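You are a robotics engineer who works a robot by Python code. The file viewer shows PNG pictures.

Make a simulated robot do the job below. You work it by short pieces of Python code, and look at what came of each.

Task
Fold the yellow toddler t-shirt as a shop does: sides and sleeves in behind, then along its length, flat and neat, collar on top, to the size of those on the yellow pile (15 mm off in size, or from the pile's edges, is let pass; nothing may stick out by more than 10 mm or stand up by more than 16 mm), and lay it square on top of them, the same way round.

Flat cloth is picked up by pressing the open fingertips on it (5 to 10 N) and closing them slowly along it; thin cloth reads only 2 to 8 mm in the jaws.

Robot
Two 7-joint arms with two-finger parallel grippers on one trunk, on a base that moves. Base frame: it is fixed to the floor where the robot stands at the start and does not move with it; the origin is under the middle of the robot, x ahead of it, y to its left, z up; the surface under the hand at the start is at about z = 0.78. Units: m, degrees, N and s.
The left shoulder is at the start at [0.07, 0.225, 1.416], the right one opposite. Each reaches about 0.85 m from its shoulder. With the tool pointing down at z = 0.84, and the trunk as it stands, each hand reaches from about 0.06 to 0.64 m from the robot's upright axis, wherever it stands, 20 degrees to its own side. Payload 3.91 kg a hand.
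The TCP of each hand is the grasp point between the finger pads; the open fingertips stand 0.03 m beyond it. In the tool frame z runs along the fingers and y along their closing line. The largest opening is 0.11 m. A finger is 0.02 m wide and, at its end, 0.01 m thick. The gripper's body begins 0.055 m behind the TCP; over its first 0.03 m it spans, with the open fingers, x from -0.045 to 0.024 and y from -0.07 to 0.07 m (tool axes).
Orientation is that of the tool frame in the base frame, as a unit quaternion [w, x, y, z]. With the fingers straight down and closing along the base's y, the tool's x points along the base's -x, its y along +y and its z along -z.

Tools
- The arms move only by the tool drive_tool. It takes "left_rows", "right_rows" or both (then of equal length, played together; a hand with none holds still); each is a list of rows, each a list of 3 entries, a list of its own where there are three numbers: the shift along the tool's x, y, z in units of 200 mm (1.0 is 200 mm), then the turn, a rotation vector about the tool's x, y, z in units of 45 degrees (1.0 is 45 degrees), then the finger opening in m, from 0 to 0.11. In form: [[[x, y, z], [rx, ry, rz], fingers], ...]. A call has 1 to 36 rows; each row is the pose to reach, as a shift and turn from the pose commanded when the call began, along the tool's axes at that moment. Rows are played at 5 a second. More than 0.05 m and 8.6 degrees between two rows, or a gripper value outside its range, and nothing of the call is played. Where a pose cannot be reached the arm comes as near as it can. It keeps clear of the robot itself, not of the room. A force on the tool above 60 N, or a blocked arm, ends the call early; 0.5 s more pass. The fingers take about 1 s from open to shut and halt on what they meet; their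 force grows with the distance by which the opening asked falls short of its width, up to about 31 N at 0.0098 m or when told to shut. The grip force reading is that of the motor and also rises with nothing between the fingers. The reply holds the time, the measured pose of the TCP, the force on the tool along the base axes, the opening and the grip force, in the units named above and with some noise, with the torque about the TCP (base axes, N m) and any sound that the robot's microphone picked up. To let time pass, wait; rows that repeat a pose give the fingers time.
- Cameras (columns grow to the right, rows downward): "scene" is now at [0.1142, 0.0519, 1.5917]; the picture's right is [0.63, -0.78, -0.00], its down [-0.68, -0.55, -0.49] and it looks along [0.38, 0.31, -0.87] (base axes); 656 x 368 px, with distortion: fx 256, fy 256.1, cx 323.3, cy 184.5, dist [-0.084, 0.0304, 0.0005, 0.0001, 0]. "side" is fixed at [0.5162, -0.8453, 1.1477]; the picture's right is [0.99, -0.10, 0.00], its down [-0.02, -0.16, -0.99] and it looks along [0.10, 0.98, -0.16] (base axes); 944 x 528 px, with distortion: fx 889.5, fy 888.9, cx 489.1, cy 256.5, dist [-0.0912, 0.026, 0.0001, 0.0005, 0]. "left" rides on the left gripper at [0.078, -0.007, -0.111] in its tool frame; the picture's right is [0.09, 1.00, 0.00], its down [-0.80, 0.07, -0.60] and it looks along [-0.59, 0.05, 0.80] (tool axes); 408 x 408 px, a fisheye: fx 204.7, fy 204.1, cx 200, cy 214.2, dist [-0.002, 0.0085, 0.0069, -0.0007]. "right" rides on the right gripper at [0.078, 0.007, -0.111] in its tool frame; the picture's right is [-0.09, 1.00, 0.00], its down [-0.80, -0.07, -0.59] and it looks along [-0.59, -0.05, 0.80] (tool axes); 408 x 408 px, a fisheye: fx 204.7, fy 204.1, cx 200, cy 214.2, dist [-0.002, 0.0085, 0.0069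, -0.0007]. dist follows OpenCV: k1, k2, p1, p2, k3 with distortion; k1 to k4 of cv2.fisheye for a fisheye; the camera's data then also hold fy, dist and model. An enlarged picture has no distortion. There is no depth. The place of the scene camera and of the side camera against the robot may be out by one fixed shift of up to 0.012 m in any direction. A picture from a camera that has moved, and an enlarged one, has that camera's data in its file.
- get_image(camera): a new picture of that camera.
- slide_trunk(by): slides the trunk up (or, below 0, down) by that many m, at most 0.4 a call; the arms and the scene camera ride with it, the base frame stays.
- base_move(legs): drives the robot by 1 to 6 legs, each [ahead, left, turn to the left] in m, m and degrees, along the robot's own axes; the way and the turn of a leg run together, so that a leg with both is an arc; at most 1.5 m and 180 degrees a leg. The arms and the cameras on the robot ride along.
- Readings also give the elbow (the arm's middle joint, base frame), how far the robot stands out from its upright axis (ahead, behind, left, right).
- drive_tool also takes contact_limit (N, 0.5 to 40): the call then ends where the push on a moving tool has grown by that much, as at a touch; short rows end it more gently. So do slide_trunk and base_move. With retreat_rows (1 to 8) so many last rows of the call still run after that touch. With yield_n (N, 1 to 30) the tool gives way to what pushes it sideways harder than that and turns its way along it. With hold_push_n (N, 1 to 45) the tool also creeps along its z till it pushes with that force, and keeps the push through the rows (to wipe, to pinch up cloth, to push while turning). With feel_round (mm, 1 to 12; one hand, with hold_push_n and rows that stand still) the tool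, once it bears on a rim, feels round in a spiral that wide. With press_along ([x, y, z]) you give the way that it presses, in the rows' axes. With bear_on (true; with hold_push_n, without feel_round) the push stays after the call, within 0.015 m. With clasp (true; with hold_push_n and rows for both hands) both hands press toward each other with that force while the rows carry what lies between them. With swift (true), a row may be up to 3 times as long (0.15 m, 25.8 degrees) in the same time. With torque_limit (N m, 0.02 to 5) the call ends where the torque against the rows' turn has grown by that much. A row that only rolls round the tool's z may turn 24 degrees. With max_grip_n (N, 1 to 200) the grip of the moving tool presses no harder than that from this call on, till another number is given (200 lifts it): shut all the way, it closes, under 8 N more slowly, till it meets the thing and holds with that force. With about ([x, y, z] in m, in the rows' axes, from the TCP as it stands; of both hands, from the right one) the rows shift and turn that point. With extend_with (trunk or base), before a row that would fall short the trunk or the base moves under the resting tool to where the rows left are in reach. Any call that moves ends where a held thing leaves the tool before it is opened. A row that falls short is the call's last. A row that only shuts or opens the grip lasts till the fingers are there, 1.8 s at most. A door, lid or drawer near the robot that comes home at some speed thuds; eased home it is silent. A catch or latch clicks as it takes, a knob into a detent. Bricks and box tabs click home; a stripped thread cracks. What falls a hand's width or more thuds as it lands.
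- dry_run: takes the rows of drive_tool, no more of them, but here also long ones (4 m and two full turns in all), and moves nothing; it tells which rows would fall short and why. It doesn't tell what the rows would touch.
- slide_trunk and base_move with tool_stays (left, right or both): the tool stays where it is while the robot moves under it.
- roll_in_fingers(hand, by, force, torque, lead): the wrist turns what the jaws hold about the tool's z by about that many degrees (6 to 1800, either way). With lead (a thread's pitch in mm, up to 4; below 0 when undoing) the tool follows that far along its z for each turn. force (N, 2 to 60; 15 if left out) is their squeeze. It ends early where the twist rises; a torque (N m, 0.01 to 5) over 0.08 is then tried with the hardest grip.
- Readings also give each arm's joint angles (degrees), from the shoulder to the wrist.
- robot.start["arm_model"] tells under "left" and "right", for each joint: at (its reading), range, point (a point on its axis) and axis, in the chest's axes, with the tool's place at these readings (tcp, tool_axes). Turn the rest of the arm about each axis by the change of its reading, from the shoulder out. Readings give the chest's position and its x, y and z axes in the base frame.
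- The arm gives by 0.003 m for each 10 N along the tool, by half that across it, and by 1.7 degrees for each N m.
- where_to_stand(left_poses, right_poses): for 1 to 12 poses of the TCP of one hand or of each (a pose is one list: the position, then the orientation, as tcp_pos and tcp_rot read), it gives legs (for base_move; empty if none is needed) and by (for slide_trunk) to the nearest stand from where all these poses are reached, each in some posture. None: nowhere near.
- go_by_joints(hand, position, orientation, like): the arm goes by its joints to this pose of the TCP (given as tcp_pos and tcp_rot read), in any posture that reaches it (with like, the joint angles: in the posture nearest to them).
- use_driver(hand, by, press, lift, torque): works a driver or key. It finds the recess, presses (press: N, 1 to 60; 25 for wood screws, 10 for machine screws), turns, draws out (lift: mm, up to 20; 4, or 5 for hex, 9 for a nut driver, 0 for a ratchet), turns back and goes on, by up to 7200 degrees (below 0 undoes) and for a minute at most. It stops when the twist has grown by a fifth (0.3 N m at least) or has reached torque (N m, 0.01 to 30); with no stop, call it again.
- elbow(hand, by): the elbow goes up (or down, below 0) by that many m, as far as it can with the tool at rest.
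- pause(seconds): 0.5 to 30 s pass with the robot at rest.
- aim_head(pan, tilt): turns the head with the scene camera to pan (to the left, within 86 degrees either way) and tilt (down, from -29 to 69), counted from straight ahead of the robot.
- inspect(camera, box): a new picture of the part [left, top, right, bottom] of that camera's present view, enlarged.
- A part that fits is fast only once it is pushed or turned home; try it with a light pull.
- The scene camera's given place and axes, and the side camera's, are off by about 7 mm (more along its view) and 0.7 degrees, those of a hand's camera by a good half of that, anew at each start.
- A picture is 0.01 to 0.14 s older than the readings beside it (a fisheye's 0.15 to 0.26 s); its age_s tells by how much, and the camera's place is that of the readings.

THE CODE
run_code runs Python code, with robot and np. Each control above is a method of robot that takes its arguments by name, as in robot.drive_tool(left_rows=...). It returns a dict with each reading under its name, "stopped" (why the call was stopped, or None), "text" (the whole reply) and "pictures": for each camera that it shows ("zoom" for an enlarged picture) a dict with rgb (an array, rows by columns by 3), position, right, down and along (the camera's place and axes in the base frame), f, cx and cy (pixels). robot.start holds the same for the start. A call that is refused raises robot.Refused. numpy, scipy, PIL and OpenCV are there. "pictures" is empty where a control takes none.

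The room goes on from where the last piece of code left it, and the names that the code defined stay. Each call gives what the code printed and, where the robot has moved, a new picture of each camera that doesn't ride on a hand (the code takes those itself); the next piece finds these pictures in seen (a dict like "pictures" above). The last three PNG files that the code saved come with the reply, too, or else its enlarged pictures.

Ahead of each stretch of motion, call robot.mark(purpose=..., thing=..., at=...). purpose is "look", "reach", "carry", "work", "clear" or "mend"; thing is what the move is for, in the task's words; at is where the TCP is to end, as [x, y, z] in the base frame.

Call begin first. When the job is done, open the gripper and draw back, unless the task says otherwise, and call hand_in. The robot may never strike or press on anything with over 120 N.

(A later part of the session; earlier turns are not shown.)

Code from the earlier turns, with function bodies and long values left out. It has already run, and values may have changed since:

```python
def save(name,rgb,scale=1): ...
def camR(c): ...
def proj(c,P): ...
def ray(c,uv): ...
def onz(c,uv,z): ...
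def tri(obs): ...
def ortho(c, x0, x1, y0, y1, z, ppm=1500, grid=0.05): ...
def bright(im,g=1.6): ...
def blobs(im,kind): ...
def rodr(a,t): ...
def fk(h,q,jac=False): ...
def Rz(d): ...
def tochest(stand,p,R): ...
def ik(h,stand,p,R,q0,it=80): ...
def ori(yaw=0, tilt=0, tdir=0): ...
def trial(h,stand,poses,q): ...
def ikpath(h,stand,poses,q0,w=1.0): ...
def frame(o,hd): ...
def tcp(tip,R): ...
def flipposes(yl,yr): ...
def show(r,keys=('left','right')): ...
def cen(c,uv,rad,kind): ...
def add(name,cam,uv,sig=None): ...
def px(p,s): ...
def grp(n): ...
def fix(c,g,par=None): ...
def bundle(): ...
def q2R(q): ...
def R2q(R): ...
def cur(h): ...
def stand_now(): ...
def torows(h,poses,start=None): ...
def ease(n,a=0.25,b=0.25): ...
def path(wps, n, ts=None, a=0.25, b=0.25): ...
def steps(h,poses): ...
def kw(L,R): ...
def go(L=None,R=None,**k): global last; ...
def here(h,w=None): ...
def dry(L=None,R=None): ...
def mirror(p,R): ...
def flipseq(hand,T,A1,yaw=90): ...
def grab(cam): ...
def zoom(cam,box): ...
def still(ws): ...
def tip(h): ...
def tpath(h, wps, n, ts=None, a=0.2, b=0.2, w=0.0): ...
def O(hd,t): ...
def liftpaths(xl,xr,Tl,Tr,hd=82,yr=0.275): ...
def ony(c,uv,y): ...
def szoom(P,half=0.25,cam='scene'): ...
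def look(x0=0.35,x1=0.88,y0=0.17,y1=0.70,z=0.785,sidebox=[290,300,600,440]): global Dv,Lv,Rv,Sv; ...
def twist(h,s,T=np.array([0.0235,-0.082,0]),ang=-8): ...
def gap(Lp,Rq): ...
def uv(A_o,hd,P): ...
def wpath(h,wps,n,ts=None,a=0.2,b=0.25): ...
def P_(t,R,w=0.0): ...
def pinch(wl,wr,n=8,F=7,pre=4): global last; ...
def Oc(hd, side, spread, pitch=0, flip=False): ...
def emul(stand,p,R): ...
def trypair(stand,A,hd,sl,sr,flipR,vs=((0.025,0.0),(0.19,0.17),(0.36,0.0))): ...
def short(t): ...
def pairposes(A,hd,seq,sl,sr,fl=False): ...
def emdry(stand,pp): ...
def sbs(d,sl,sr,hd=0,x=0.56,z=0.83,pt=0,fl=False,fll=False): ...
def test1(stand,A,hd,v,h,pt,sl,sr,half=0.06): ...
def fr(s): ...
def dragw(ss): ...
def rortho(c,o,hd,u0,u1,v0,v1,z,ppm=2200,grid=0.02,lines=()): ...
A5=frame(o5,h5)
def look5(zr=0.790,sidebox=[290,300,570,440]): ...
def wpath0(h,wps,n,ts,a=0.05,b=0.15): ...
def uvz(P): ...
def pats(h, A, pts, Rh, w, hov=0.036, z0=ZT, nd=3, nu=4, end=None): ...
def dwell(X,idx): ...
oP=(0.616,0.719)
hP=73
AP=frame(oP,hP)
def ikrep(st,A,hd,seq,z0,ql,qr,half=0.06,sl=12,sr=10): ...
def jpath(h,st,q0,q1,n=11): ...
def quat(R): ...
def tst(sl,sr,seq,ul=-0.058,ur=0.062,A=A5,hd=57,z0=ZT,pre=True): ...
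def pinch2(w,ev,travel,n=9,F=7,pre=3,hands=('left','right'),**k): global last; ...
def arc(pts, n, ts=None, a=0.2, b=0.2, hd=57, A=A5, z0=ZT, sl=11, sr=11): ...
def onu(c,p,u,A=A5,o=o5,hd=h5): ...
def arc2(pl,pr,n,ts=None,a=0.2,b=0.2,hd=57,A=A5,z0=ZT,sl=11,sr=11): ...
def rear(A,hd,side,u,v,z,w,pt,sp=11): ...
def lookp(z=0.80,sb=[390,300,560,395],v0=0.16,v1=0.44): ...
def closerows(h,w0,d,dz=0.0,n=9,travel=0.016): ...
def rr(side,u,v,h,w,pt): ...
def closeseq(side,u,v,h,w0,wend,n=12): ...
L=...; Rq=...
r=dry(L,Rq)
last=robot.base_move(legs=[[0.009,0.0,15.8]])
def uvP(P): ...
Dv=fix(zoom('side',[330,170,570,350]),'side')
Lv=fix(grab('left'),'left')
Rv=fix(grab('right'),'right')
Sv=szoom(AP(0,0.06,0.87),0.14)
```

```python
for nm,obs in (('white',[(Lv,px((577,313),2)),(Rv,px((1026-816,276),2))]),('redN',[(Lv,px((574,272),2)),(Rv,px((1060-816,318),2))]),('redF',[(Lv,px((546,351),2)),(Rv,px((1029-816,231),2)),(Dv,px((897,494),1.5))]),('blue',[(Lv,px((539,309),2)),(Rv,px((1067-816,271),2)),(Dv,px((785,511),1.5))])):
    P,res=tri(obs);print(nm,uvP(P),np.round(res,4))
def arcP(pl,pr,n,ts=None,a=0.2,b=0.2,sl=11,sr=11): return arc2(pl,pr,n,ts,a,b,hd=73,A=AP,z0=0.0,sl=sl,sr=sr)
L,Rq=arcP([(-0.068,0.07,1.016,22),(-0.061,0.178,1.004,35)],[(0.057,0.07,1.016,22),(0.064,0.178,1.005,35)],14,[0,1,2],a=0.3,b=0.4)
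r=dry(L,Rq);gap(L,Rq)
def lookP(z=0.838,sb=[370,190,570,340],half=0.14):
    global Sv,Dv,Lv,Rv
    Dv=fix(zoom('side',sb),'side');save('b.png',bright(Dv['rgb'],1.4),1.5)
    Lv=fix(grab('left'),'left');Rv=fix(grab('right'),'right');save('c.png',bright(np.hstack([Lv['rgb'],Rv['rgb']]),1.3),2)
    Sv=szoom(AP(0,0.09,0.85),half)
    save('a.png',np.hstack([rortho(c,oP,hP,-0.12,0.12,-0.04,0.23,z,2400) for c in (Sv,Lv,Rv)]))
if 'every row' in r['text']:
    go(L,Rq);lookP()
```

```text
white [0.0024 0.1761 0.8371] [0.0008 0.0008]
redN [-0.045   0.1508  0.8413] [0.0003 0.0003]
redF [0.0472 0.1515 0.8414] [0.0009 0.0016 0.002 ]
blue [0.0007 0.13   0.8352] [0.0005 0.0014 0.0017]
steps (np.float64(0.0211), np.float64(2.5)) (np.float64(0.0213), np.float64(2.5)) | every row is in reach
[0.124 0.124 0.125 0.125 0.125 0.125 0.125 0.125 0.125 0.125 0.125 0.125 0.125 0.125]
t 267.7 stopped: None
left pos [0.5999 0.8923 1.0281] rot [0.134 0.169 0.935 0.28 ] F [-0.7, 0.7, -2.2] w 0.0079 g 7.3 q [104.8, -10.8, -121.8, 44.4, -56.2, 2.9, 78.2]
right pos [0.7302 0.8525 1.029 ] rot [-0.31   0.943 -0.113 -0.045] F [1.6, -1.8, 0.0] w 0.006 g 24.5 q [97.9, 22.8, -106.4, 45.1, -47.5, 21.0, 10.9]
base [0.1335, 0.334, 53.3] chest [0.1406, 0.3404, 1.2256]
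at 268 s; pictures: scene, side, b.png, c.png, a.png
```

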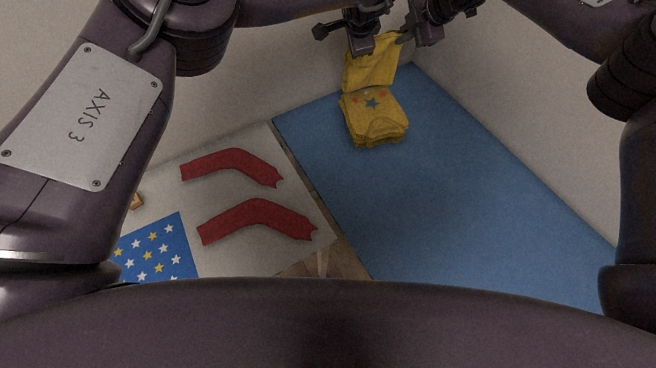

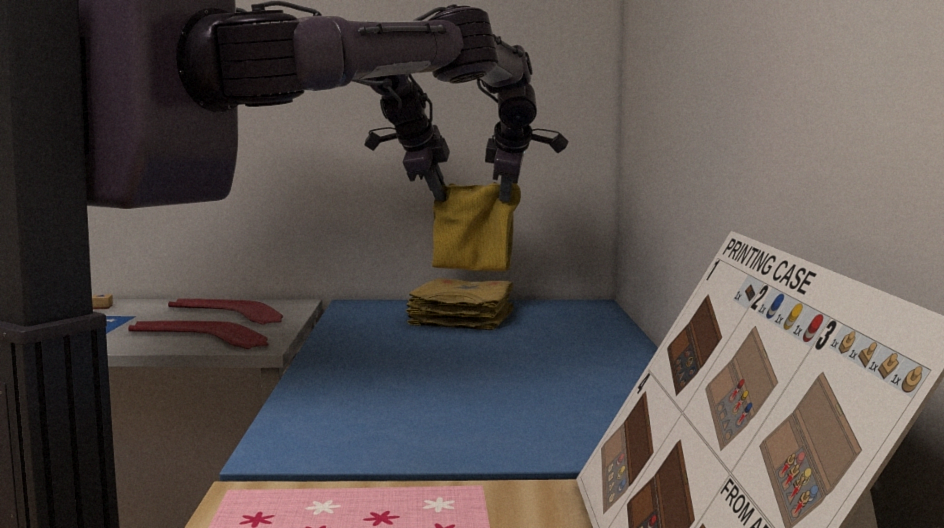

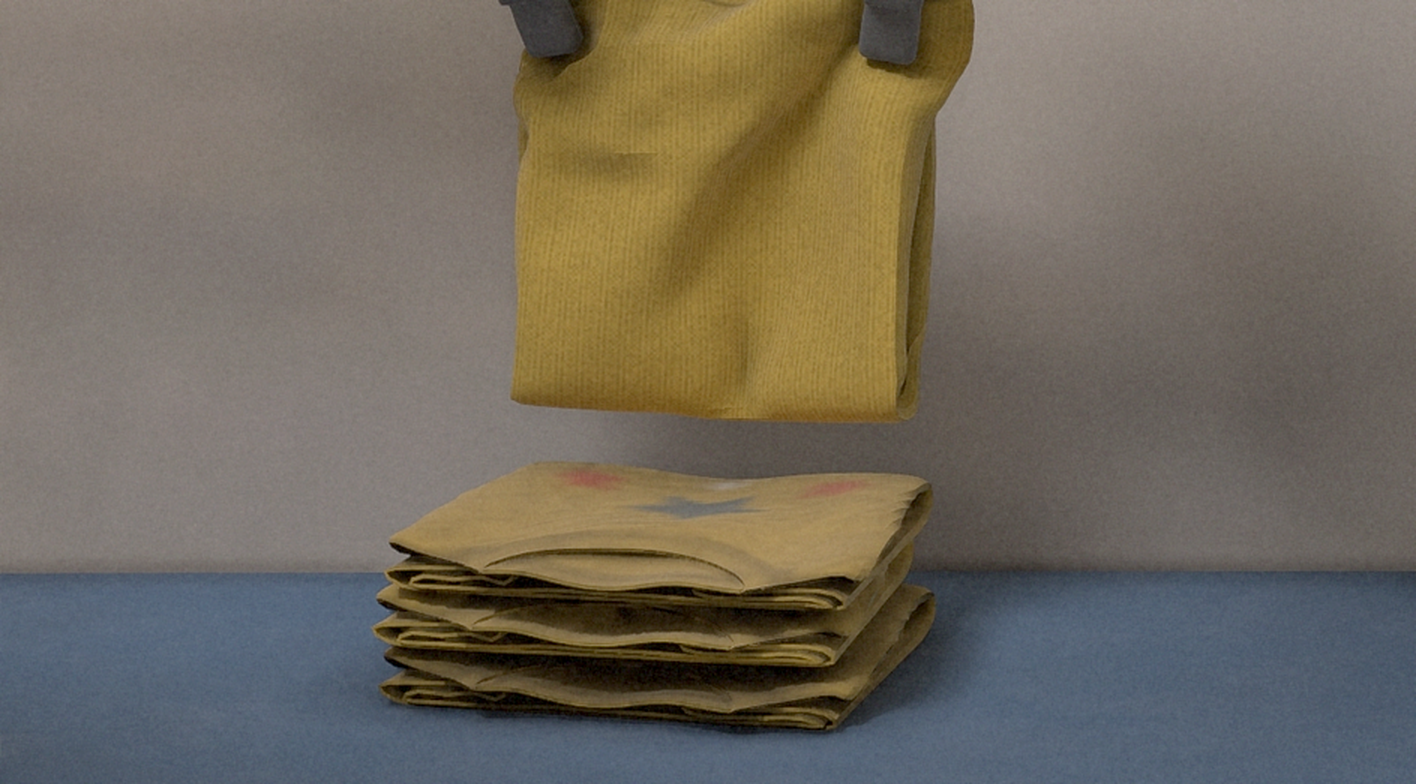

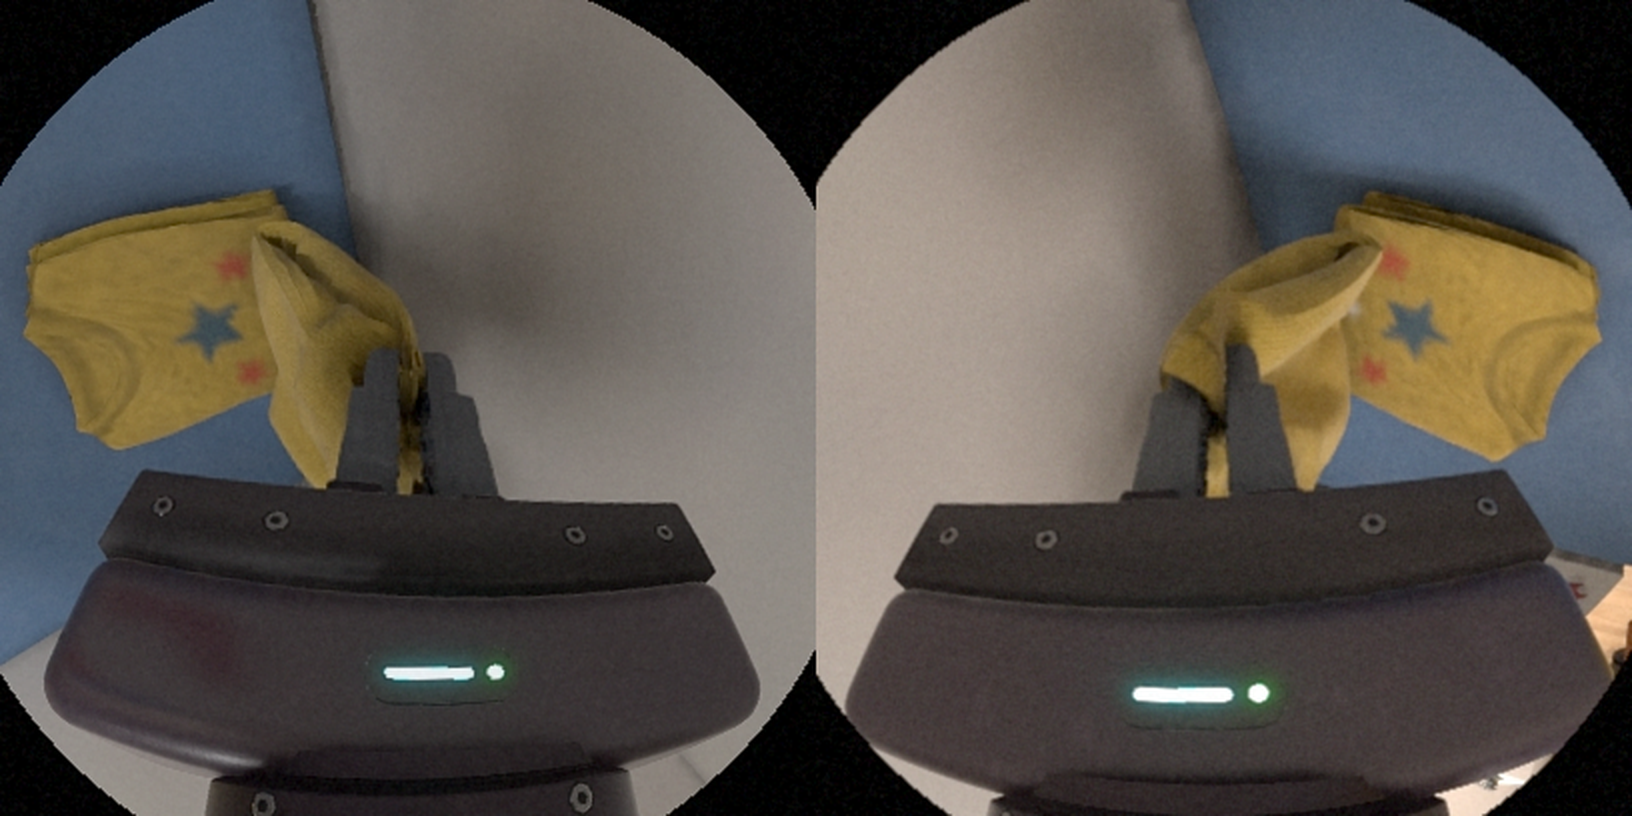

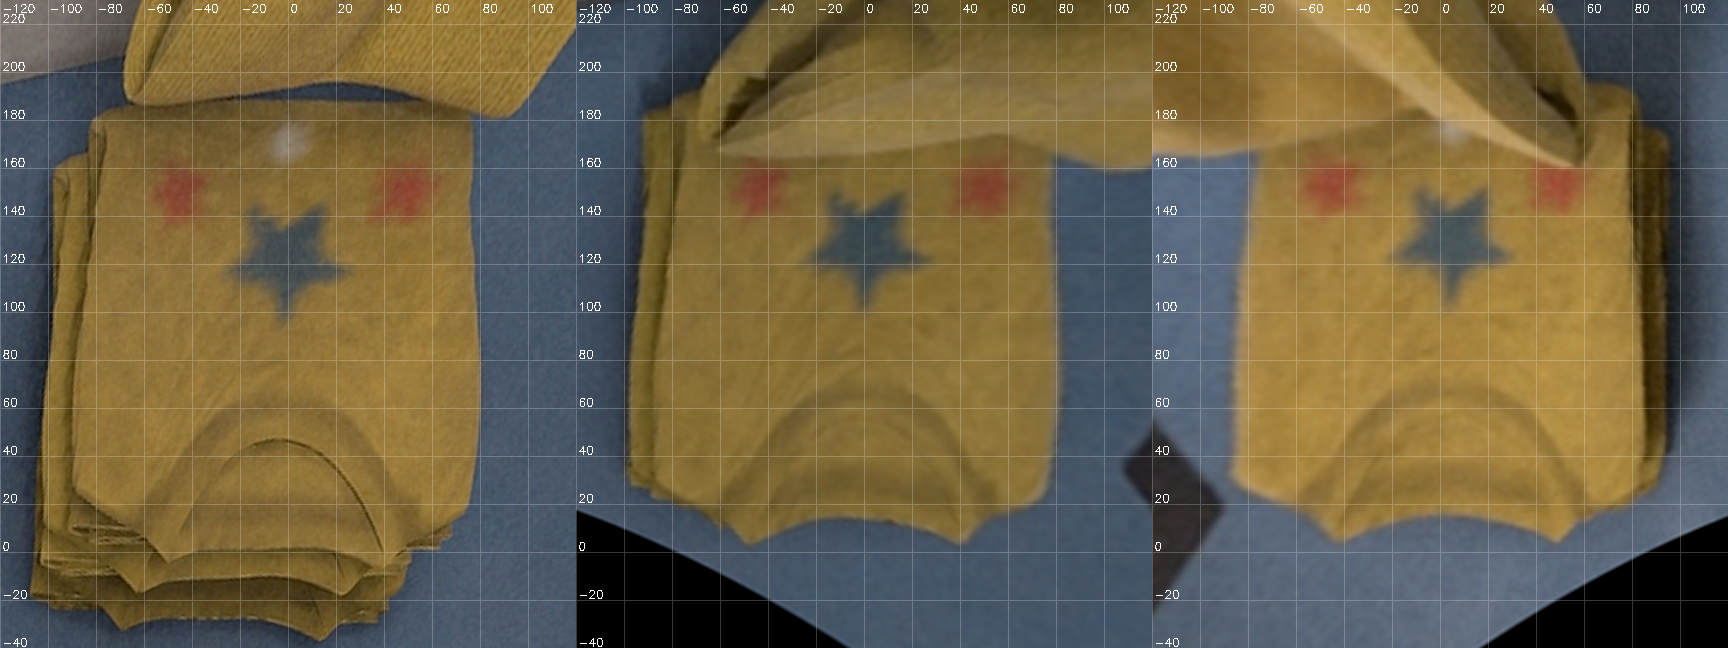

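```python
def from_ortho(c,x,y,u0=-0.12,v1=0.23,z=0.838,ppm=2400,k=0):
    return (c,tuple(proj(c,[AP(u0+(x-576*k)/ppm,v1-y/ppm,z)])[0]))
print('near',uvP(tri([(Dv,px((514,402),1.5)),(Lv,px((257,236),2)),from_ortho(Sv,132,100)])[0]))
print('far',uvP(tri([(Dv,px((903,419),1.5)),(Rv,px((1378-816,246),2)),from_ortho(Sv,508,115)])[0]))
print('pile near fold corner',uvP(tri([(Dv,px((535,462),1.5)),from_ortho(Sv,103,116)])[0]))
print('pile far fold corner',uvP(tri([(Dv,px((930,482),1.5)),(Rv,px((1340-816,213),2))])[0]))
print('tipN',uvP(tri([(Dv,px((489,569),1.5)),(Lv,px((25,330),2)),(Rv,px((1542-816,438),2)),from_ortho(Sv,168,560)])[0]))
print('tipF',uvP(tri([(Dv,px((744,592),1.5)),(Lv,px((79,430),2)),(Rv,px((1599-816,338),2)),from_ortho(Sv,385,566)])[0]))
print('shN',uvP(tri([(Dv,px((390,544),1.5)),(Rv,px((1497-816,460),2)),from_ortho(Sv,75,490)])[0]))
print('shF',uvP(tri([(Dv,px((865,580),1.5)),(Lv,px((118,448),2)),from_ortho(Sv,468,505)])[0]))
print(uvP(tip('left')),uvP(tip('right')))
```

```text
near [-0.0758  0.1607  0.8676]
far [0.071  0.1556 0.867 ]
pile near fold corner [-0.0762  0.1812  0.8399]
pile far fold corner [0.0756 0.192  0.8372]
tipN [-0.0471  0.0032  0.8331]
tipF [0.0456 0.0019 0.8303]
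shN [-0.0873  0.0277  0.8362]
shF [0.0803 0.0243 0.8318]
[-0.0604  0.1778  1.0039] [0.0645 0.178  1.0049]
at 268 s; pictures: none, as the robot has not moved
```

```python
pts=[(0.202,0.992,38),(0.200,0.974,40),(0.160,0.965,42),(0.115,0.940,46)]
L,Rq=arcP([(-0.0615,v,z,p) for v,z,p in pts],[(0.0635,v+0.002,z+0.001,p) for v,z,p in pts],15,[0,1,1.9,3,4.1],a=0.15,b=0.15)
r=dry(L,Rq)
robot.mark(purpose='carry',thing='folded yellow t-shirt onto the pile',at=[float(x) for x in AP(-0.062,0.03,0.87)])
if 'every row' in r['text']:
    go(L,Rq);lookP(z=0.85,sb=[385,215,555,340])
```

```text
steps (np.float64(0.0151), np.float64(1.1)) (np.float64(0.0151), np.float64(1.1)) | every row is in reach
t 271.9 stopped: None
left pos [0.579  0.8291 0.9598] rot [0.147 0.172 0.9   0.373] F [0.8, 1.0, -1.4] w 0.0079 g 7.7 q [99.1, -7.2, -118.4, 65.5, -57.1, -26.4, 89.1]
right pos [0.7097 0.7896 0.962 ] rot [-0.395  0.913 -0.098 -0.032] F [0.7, -0.7, 0.9] w 0.0058 g 23.8 q [89.1, 45.2, -103.9, 77.2, -28.6, 3.5, 10.6]
base [0.1335, 0.334, 53.3] chest [0.1405, 0.3397, 1.2249]
at 272 s; pictures: scene, side, b.png, c.png, a.png
```

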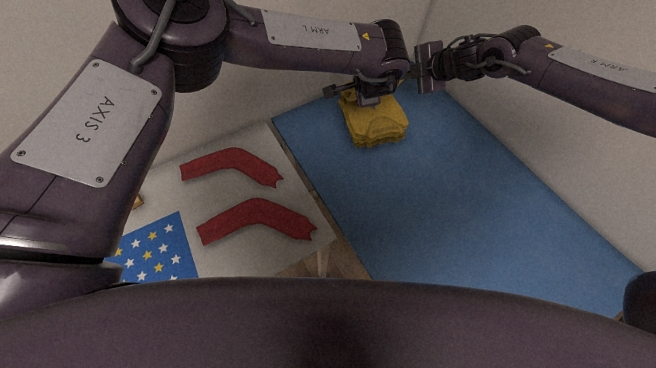

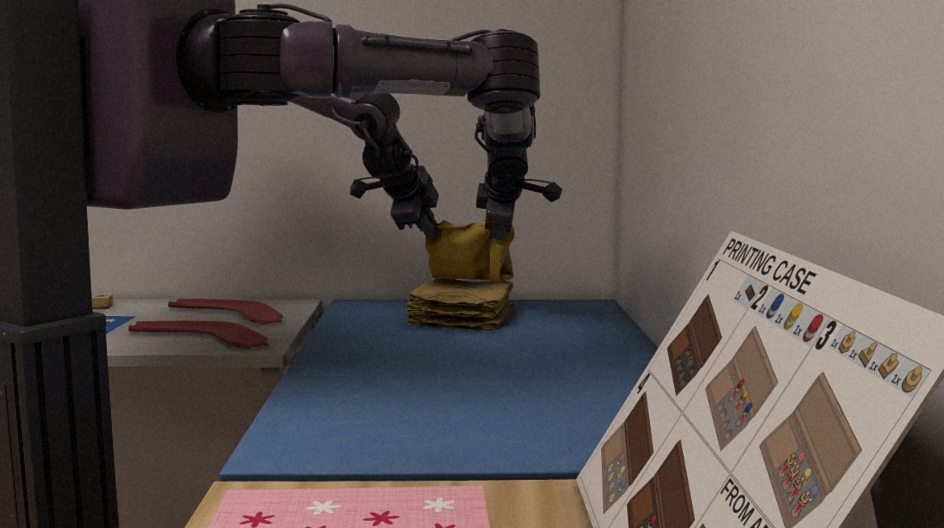

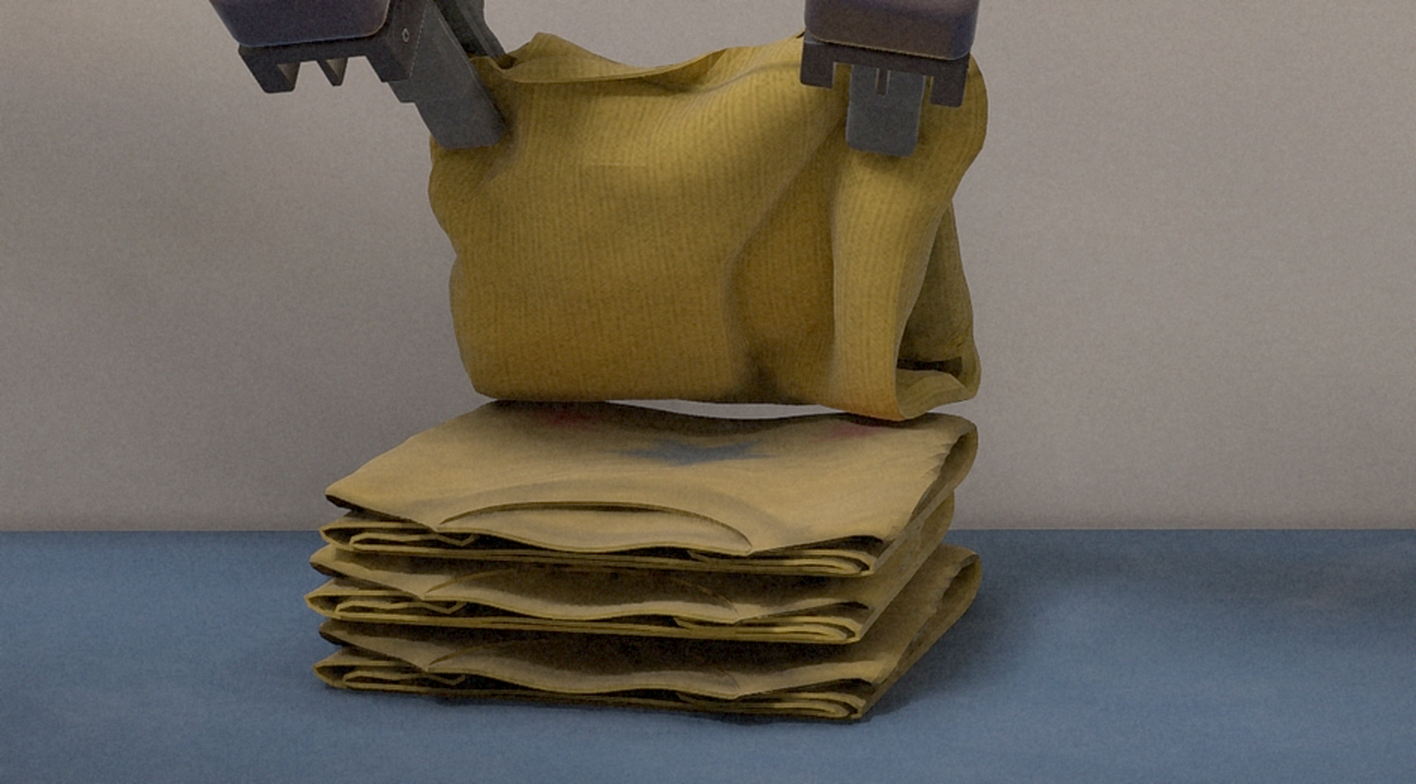

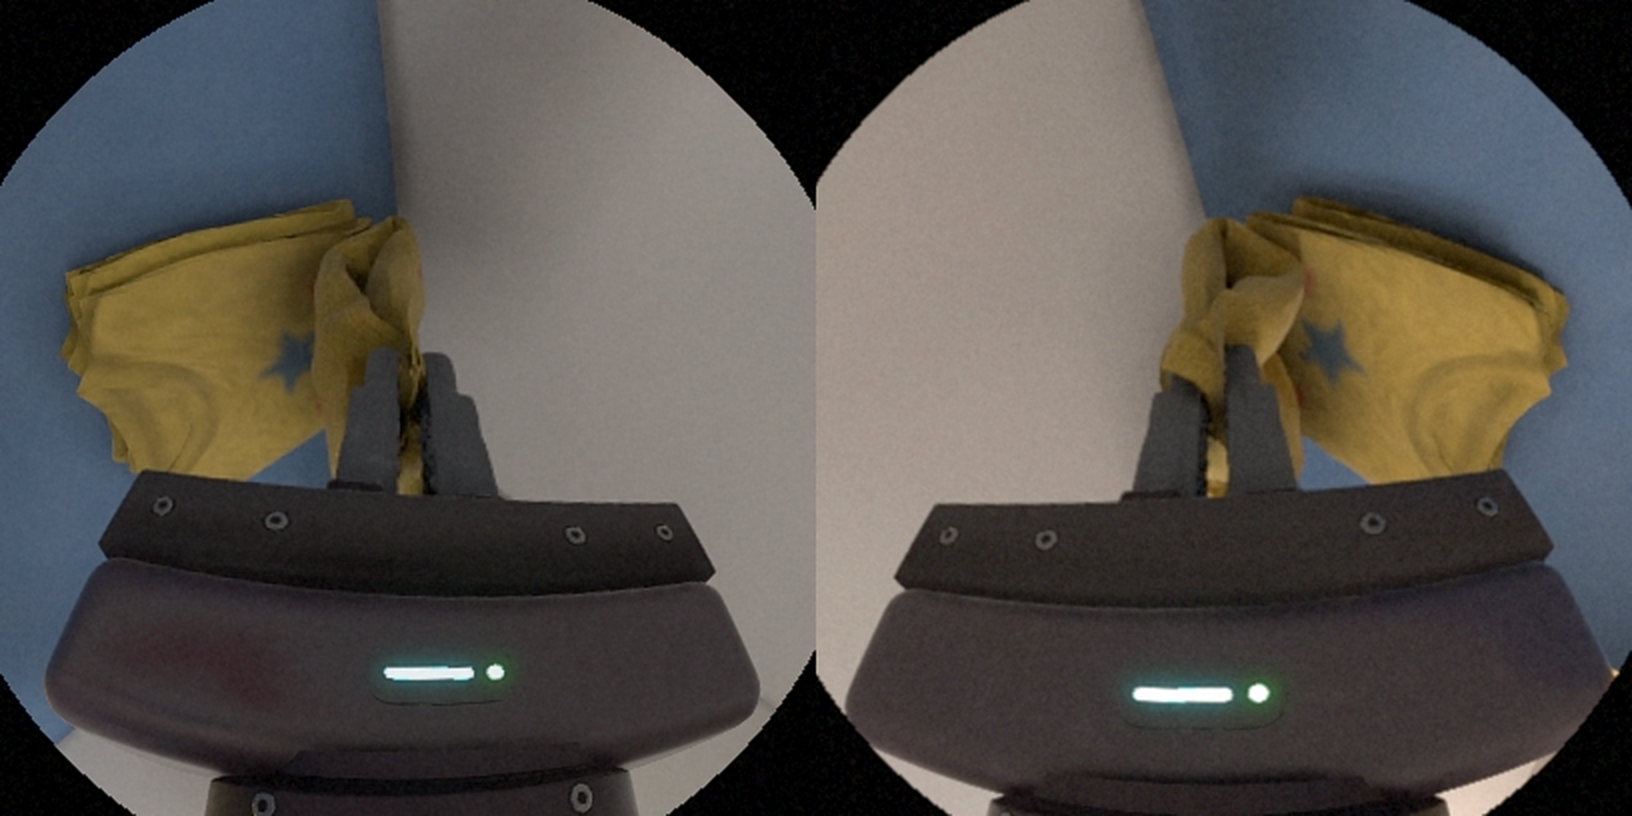

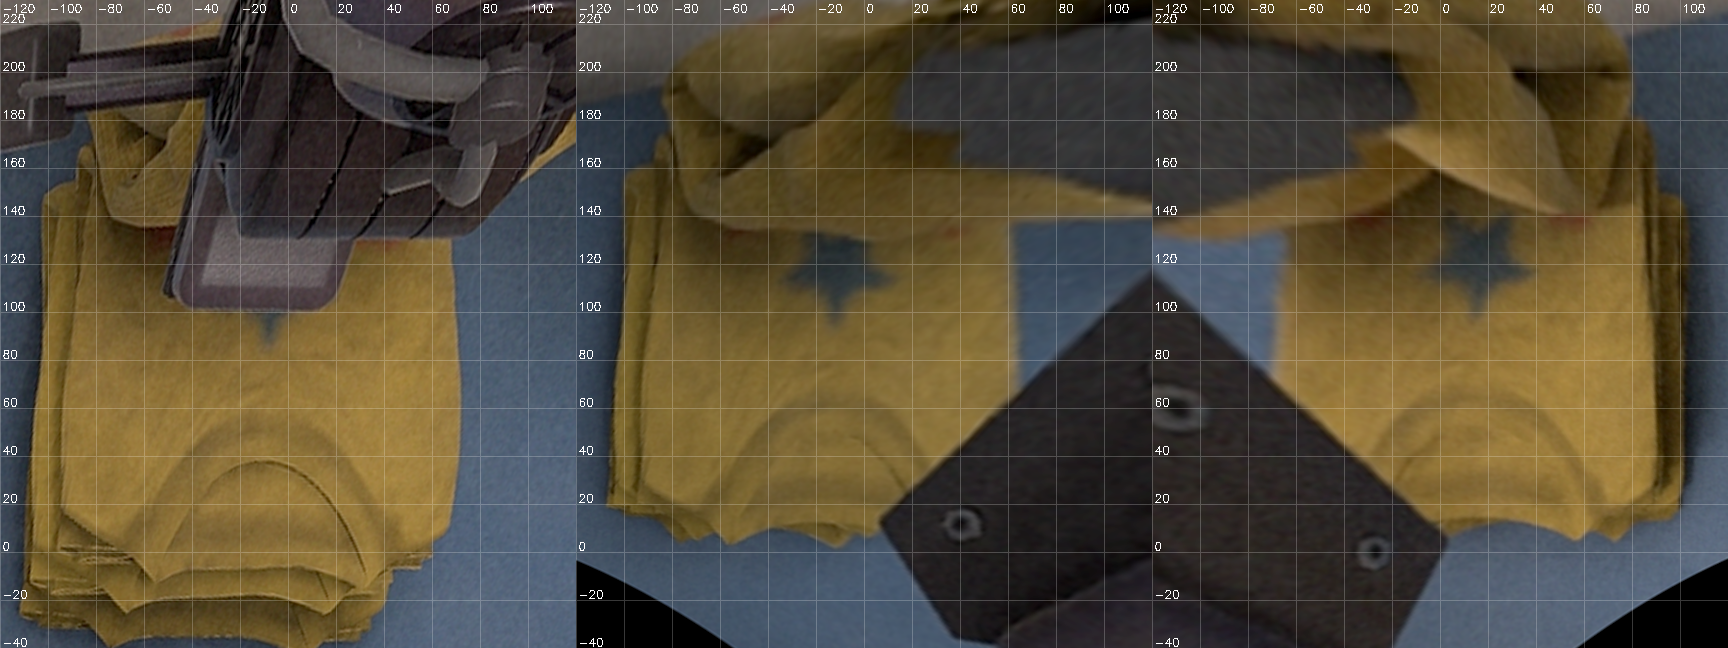

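```python
pts=[(0.085,0.916,50),(0.066,0.888,53),(0.058,0.866,55)]
L,Rq=arcP([(-0.0625,v,z,p) for v,z,p in pts],[(0.0625,v+0.002,z,p) for v,z,p in pts],10,[0,1.1,2.1,2.9],a=0.15,b=0.3)
r=dry(L,Rq)
if 'every row' in r['text']:
    go(L,Rq);lookP(z=0.862,sb=[385,235,555,340])
    print(uvP(tip('left')),uvP(tip('right')))
```

```text
steps (np.float64(0.013), np.float64(1.2)) (np.float64(0.013), np.float64(1.4)) | every row is in reach
t 275.4 stopped: None
left pos [0.5606 0.7712 0.8835] rot [0.153 0.174 0.866 0.443] F [0.9, 2.0, -3.6] w 0.0079 g 8.0 q [85.1, -10.4, -117.7, 67.5, -58.7, -50.7, 92.2]
right pos [0.6927 0.7345 0.8832] rot [-0.468  0.88  -0.084 -0.015] F [2.7, -1.8, 0.0] w 0.0058 g 23.7 q [76.8, 54.4, -108.5, 86.9, -4.4, -2.9, 1.6]
base [0.1335, 0.3339, 53.3] chest [0.1404, 0.3387, 1.2262]
[-0.0625  0.0579  0.8667] [0.0631 0.0614 0.8663]
at 275 s; pictures: scene, side, b.png, c.png, a.png
```

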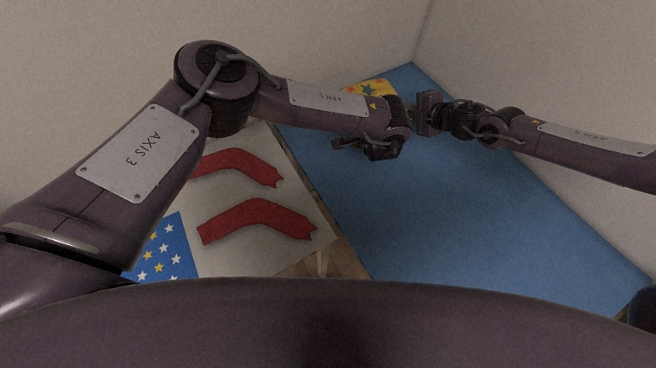

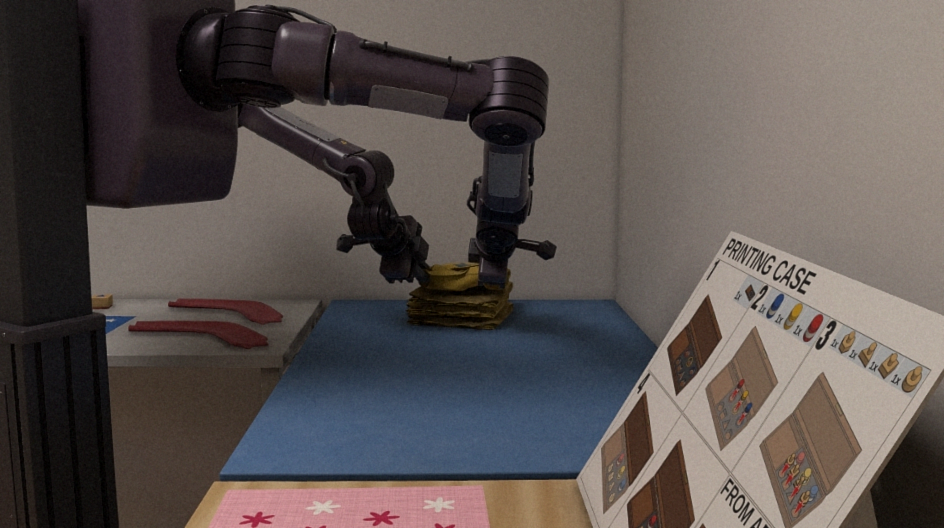

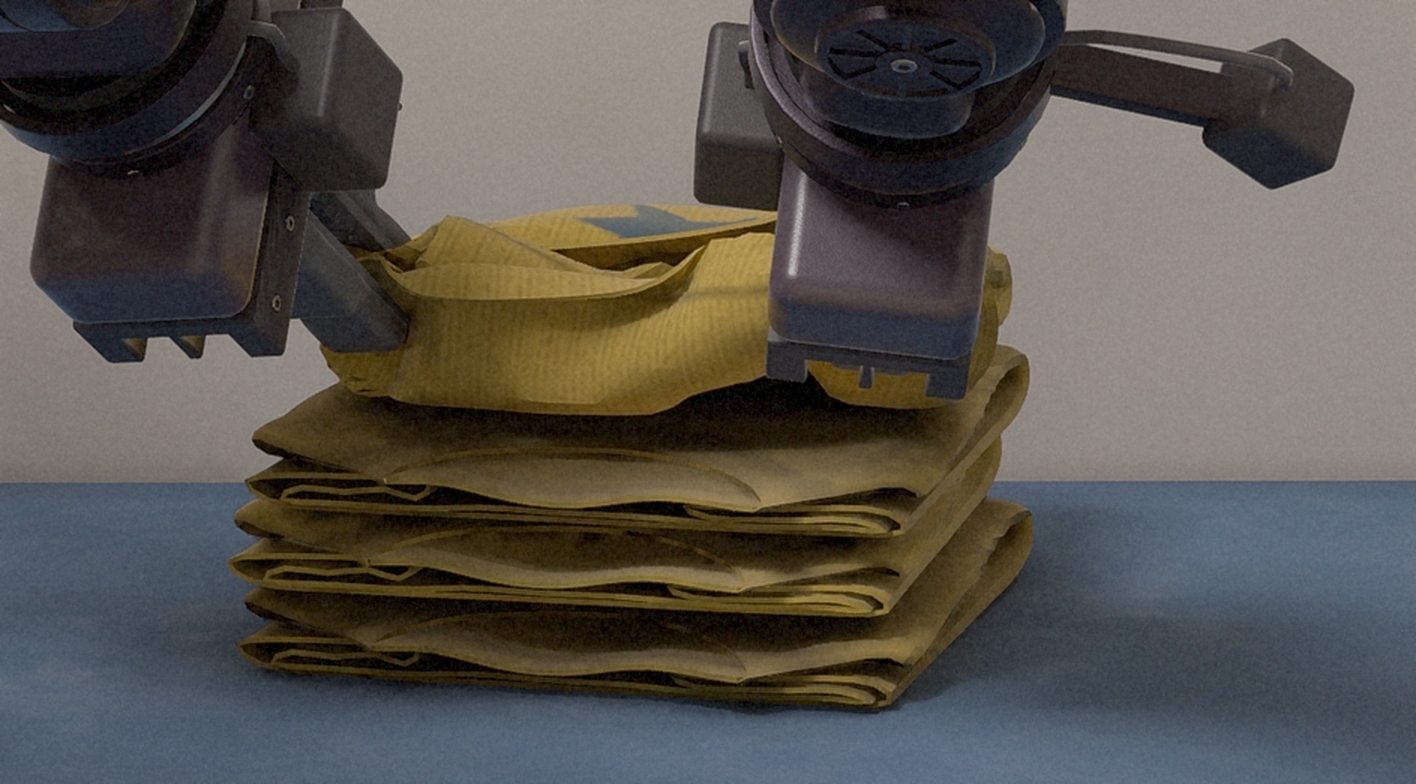

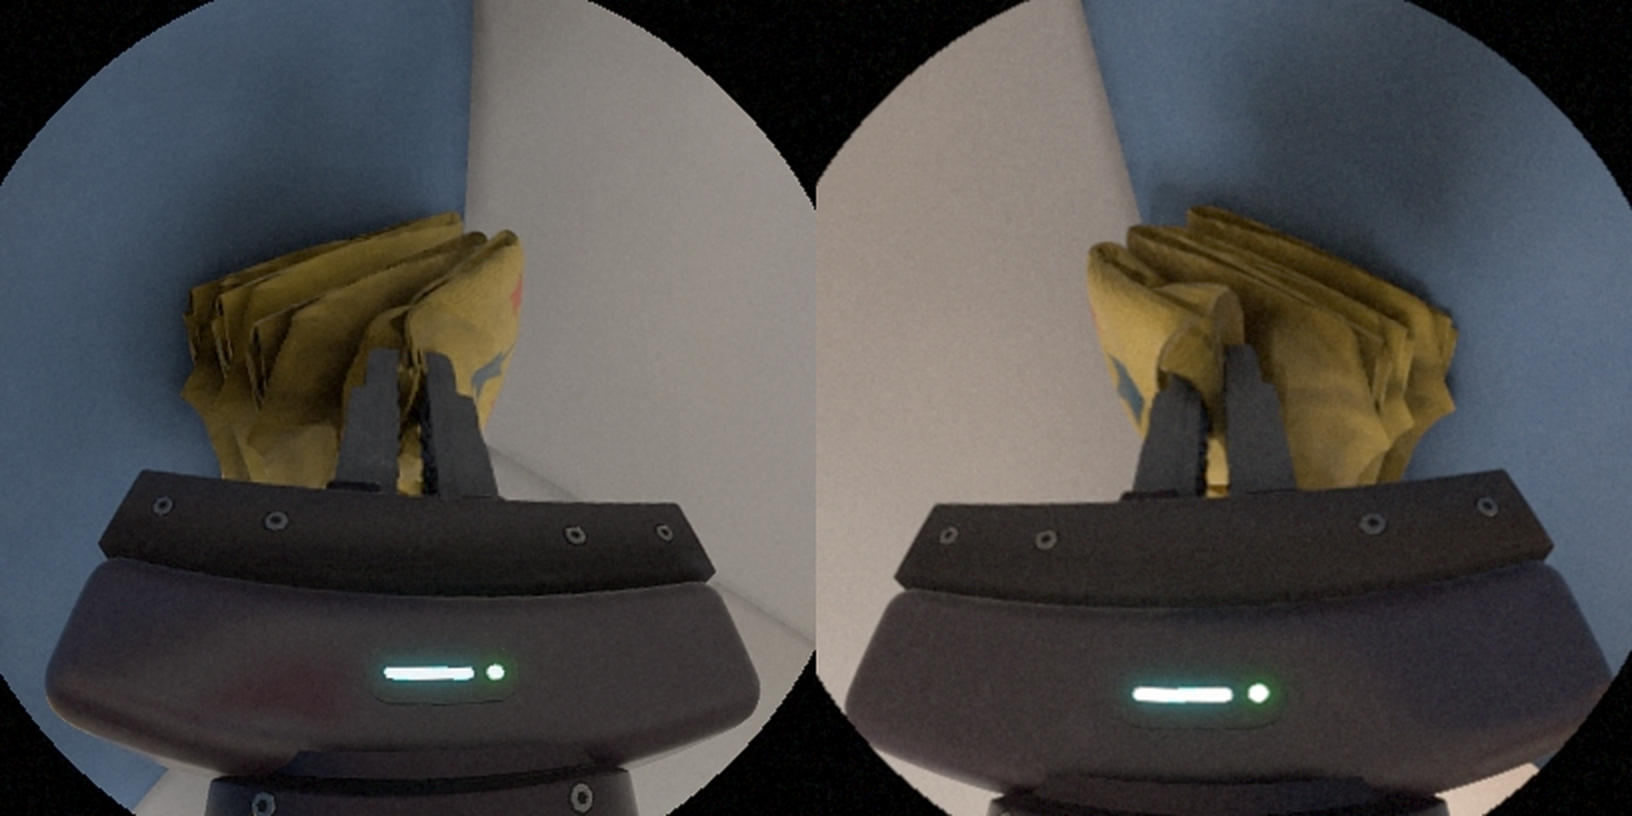

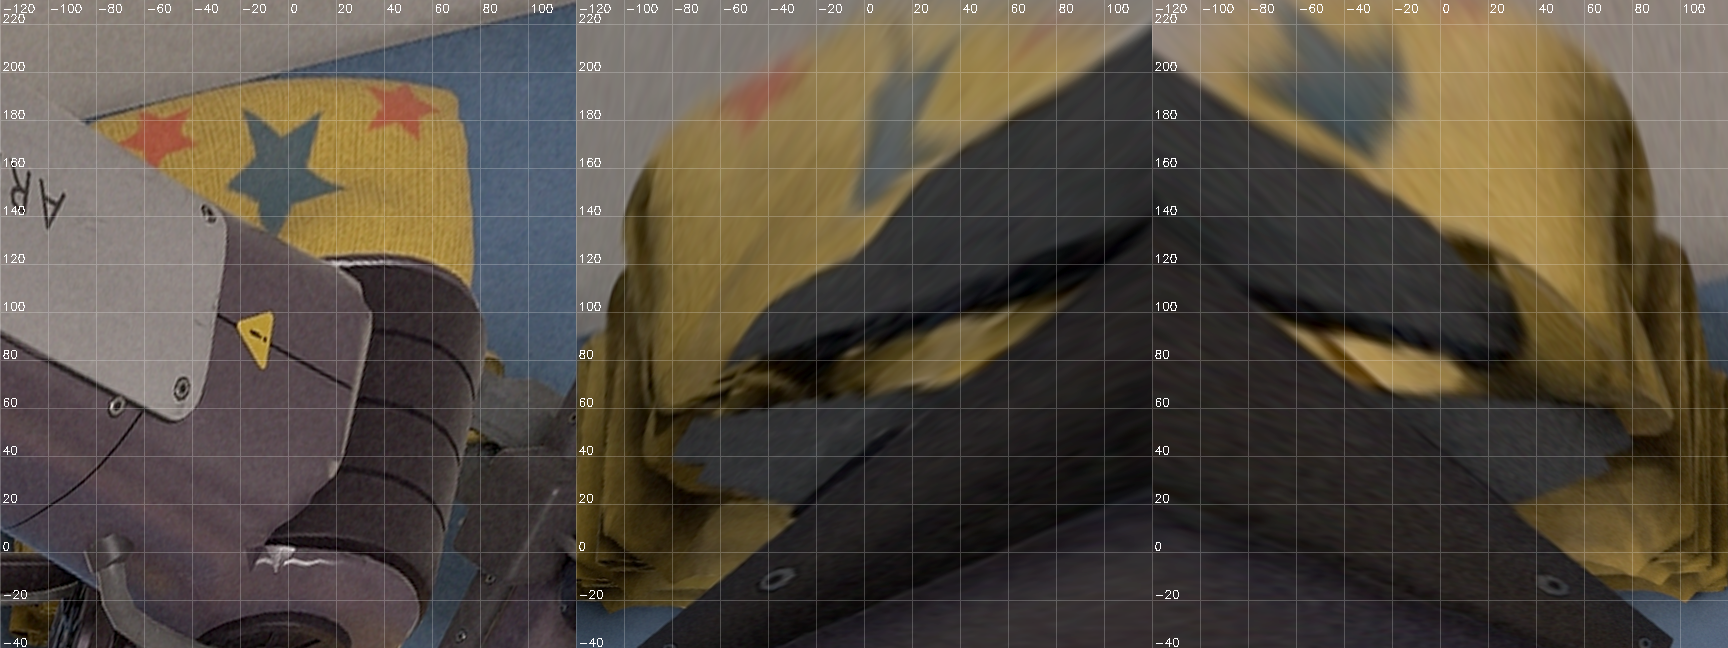

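```python
L1=fix(zoom('left',[170,90,290,220]),'left');R1=fix(zoom('right',[110,90,230,220]),'right')
save('c.png',bright(np.hstack([L1['rgb'],R1['rgb']]),1.6),2)
S1=szoom(AP(0,0.16,0.87),0.08);save('a.png',bright(S1['rgb'],1.3),2)
print('blue',uvP(tri([from_ortho(Sv,283,178,z=0.862),(Lv,px((488,372),2)),(Rv,px((1128-816,383),2)),(Dv,px((650,220),1.5))])[0]))
print('redN',uvP(tri([from_ortho(Sv,158,138,z=0.862),(Lv,px((517,295),2))])[0]))
```

```text
blue [-0.0081  0.1503  0.872 ]
redN [-0.0571  0.1649  0.8692]
at 275 s; pictures: c.png, a.png
```

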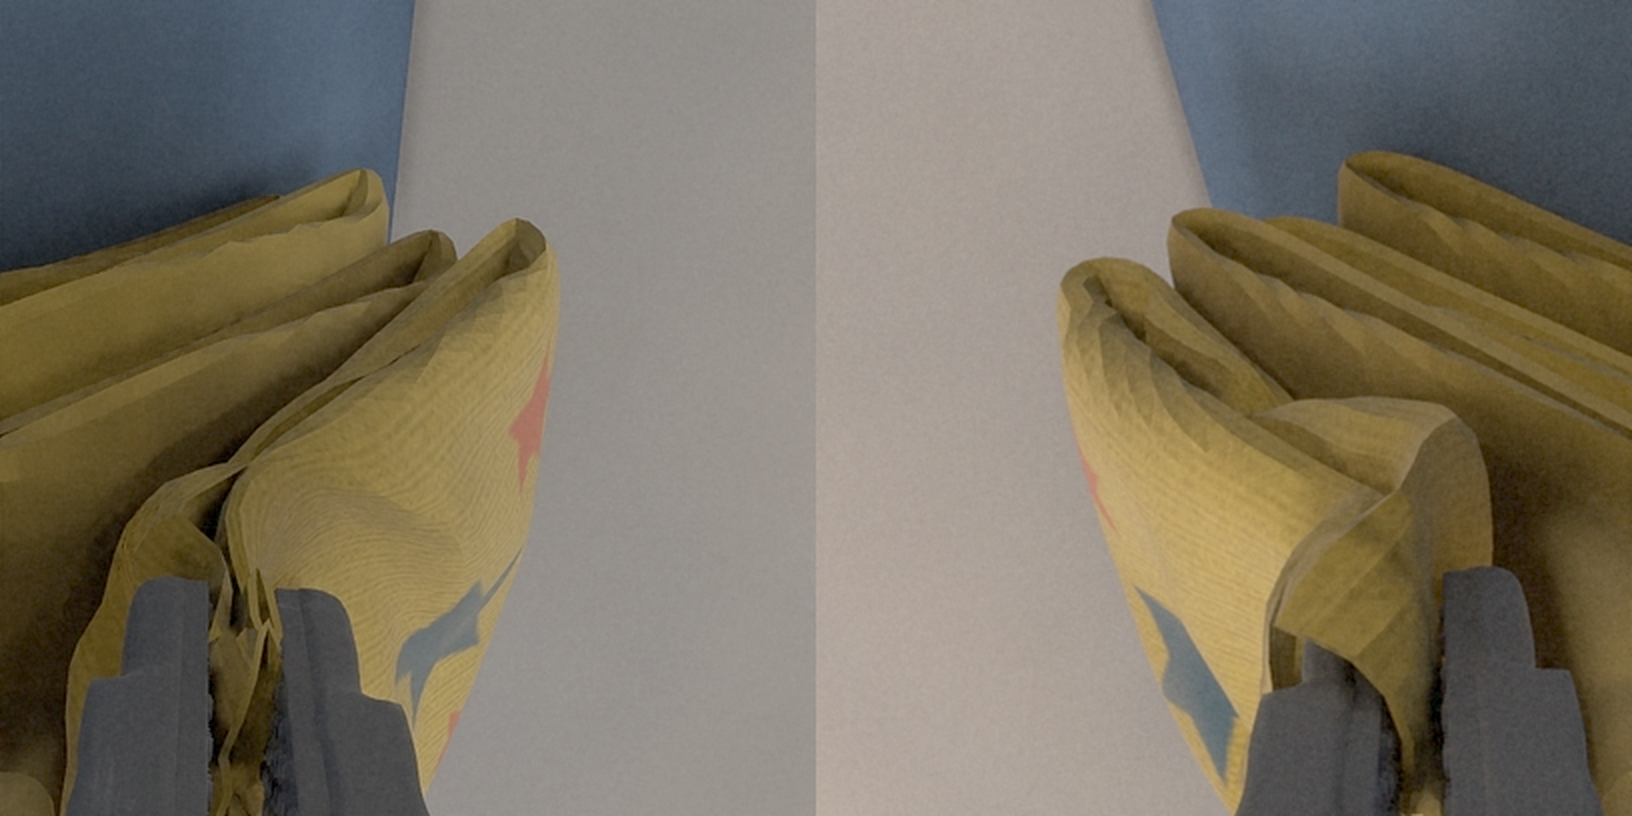

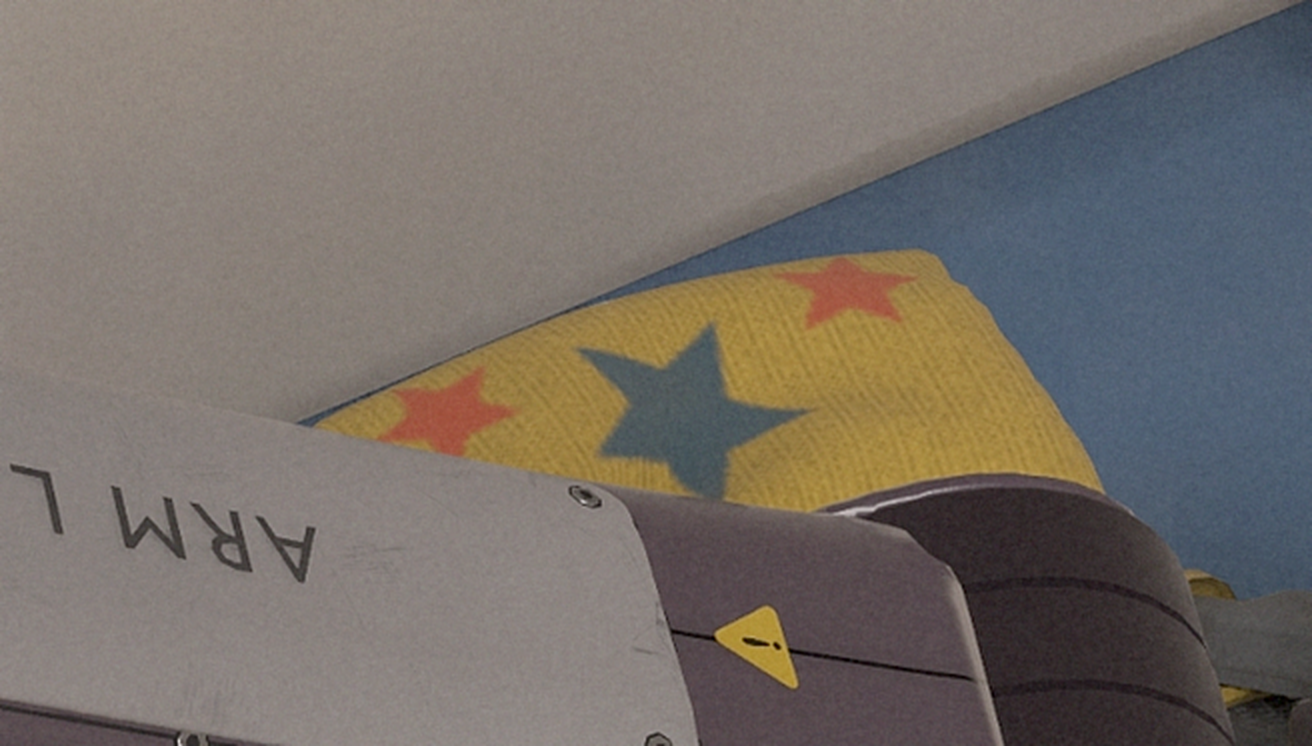

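```python
up_=[(0.068,0.905,52),(0.105,0.955,47),(0.160,0.988,44),(0.215,0.996,45),(0.226,0.985,46),(0.216,0.962,46)]
L,Rq=arcP([(-0.061,v,z,p) for v,z,p in up_],[(0.0645,v,z+0.001,p) for v,z,p in up_],20,[0,1,2.1,3.2,4.3,4.9,5.6],a=0.15,b=0.25)
r=dry(L,Rq)
robot.mark(purpose='mend',thing='folded yellow t-shirt on the pile',at=[float(x) for x in AP(-0.062,0.03,0.87)])
if 'every row' in r['text']:
    go(L,Rq);lookP(z=0.84,sb=[385,205,555,340])
    print(uvP(tip('left')),uvP(tip('right')))
```

```text
steps (np.float64(0.0206), np.float64(1.5)) (np.float64(0.0208), np.float64(1.5)) | every row is in reach
t 280.6 stopped: None
left pos [0.6095 0.9245 0.9827] rot [0.142 0.172 0.902 0.37 ] F [0.6, 1.5, -2.8] w 0.0079 g 7.2 q [89.9, -8.5, -108.2, 38.2, -49.6, -23.5, 60.6]
right pos [0.7412 0.8839 0.9834] rot [-0.398  0.911 -0.099 -0.03 ] F [2.7, -1.2, 2.2] w 0.0058 g 23.4 q [86.6, 22.4, -101.0, 41.3, -31.8, 15.6, 5.5]
base [0.1335, 0.334, 53.3] chest [0.1406, 0.3405, 1.2373]
[-0.0607  0.2157  0.9621] [0.0658 0.2155 0.963 ]
at 281 s; pictures: scene, side, b.png, c.png, a.png
```

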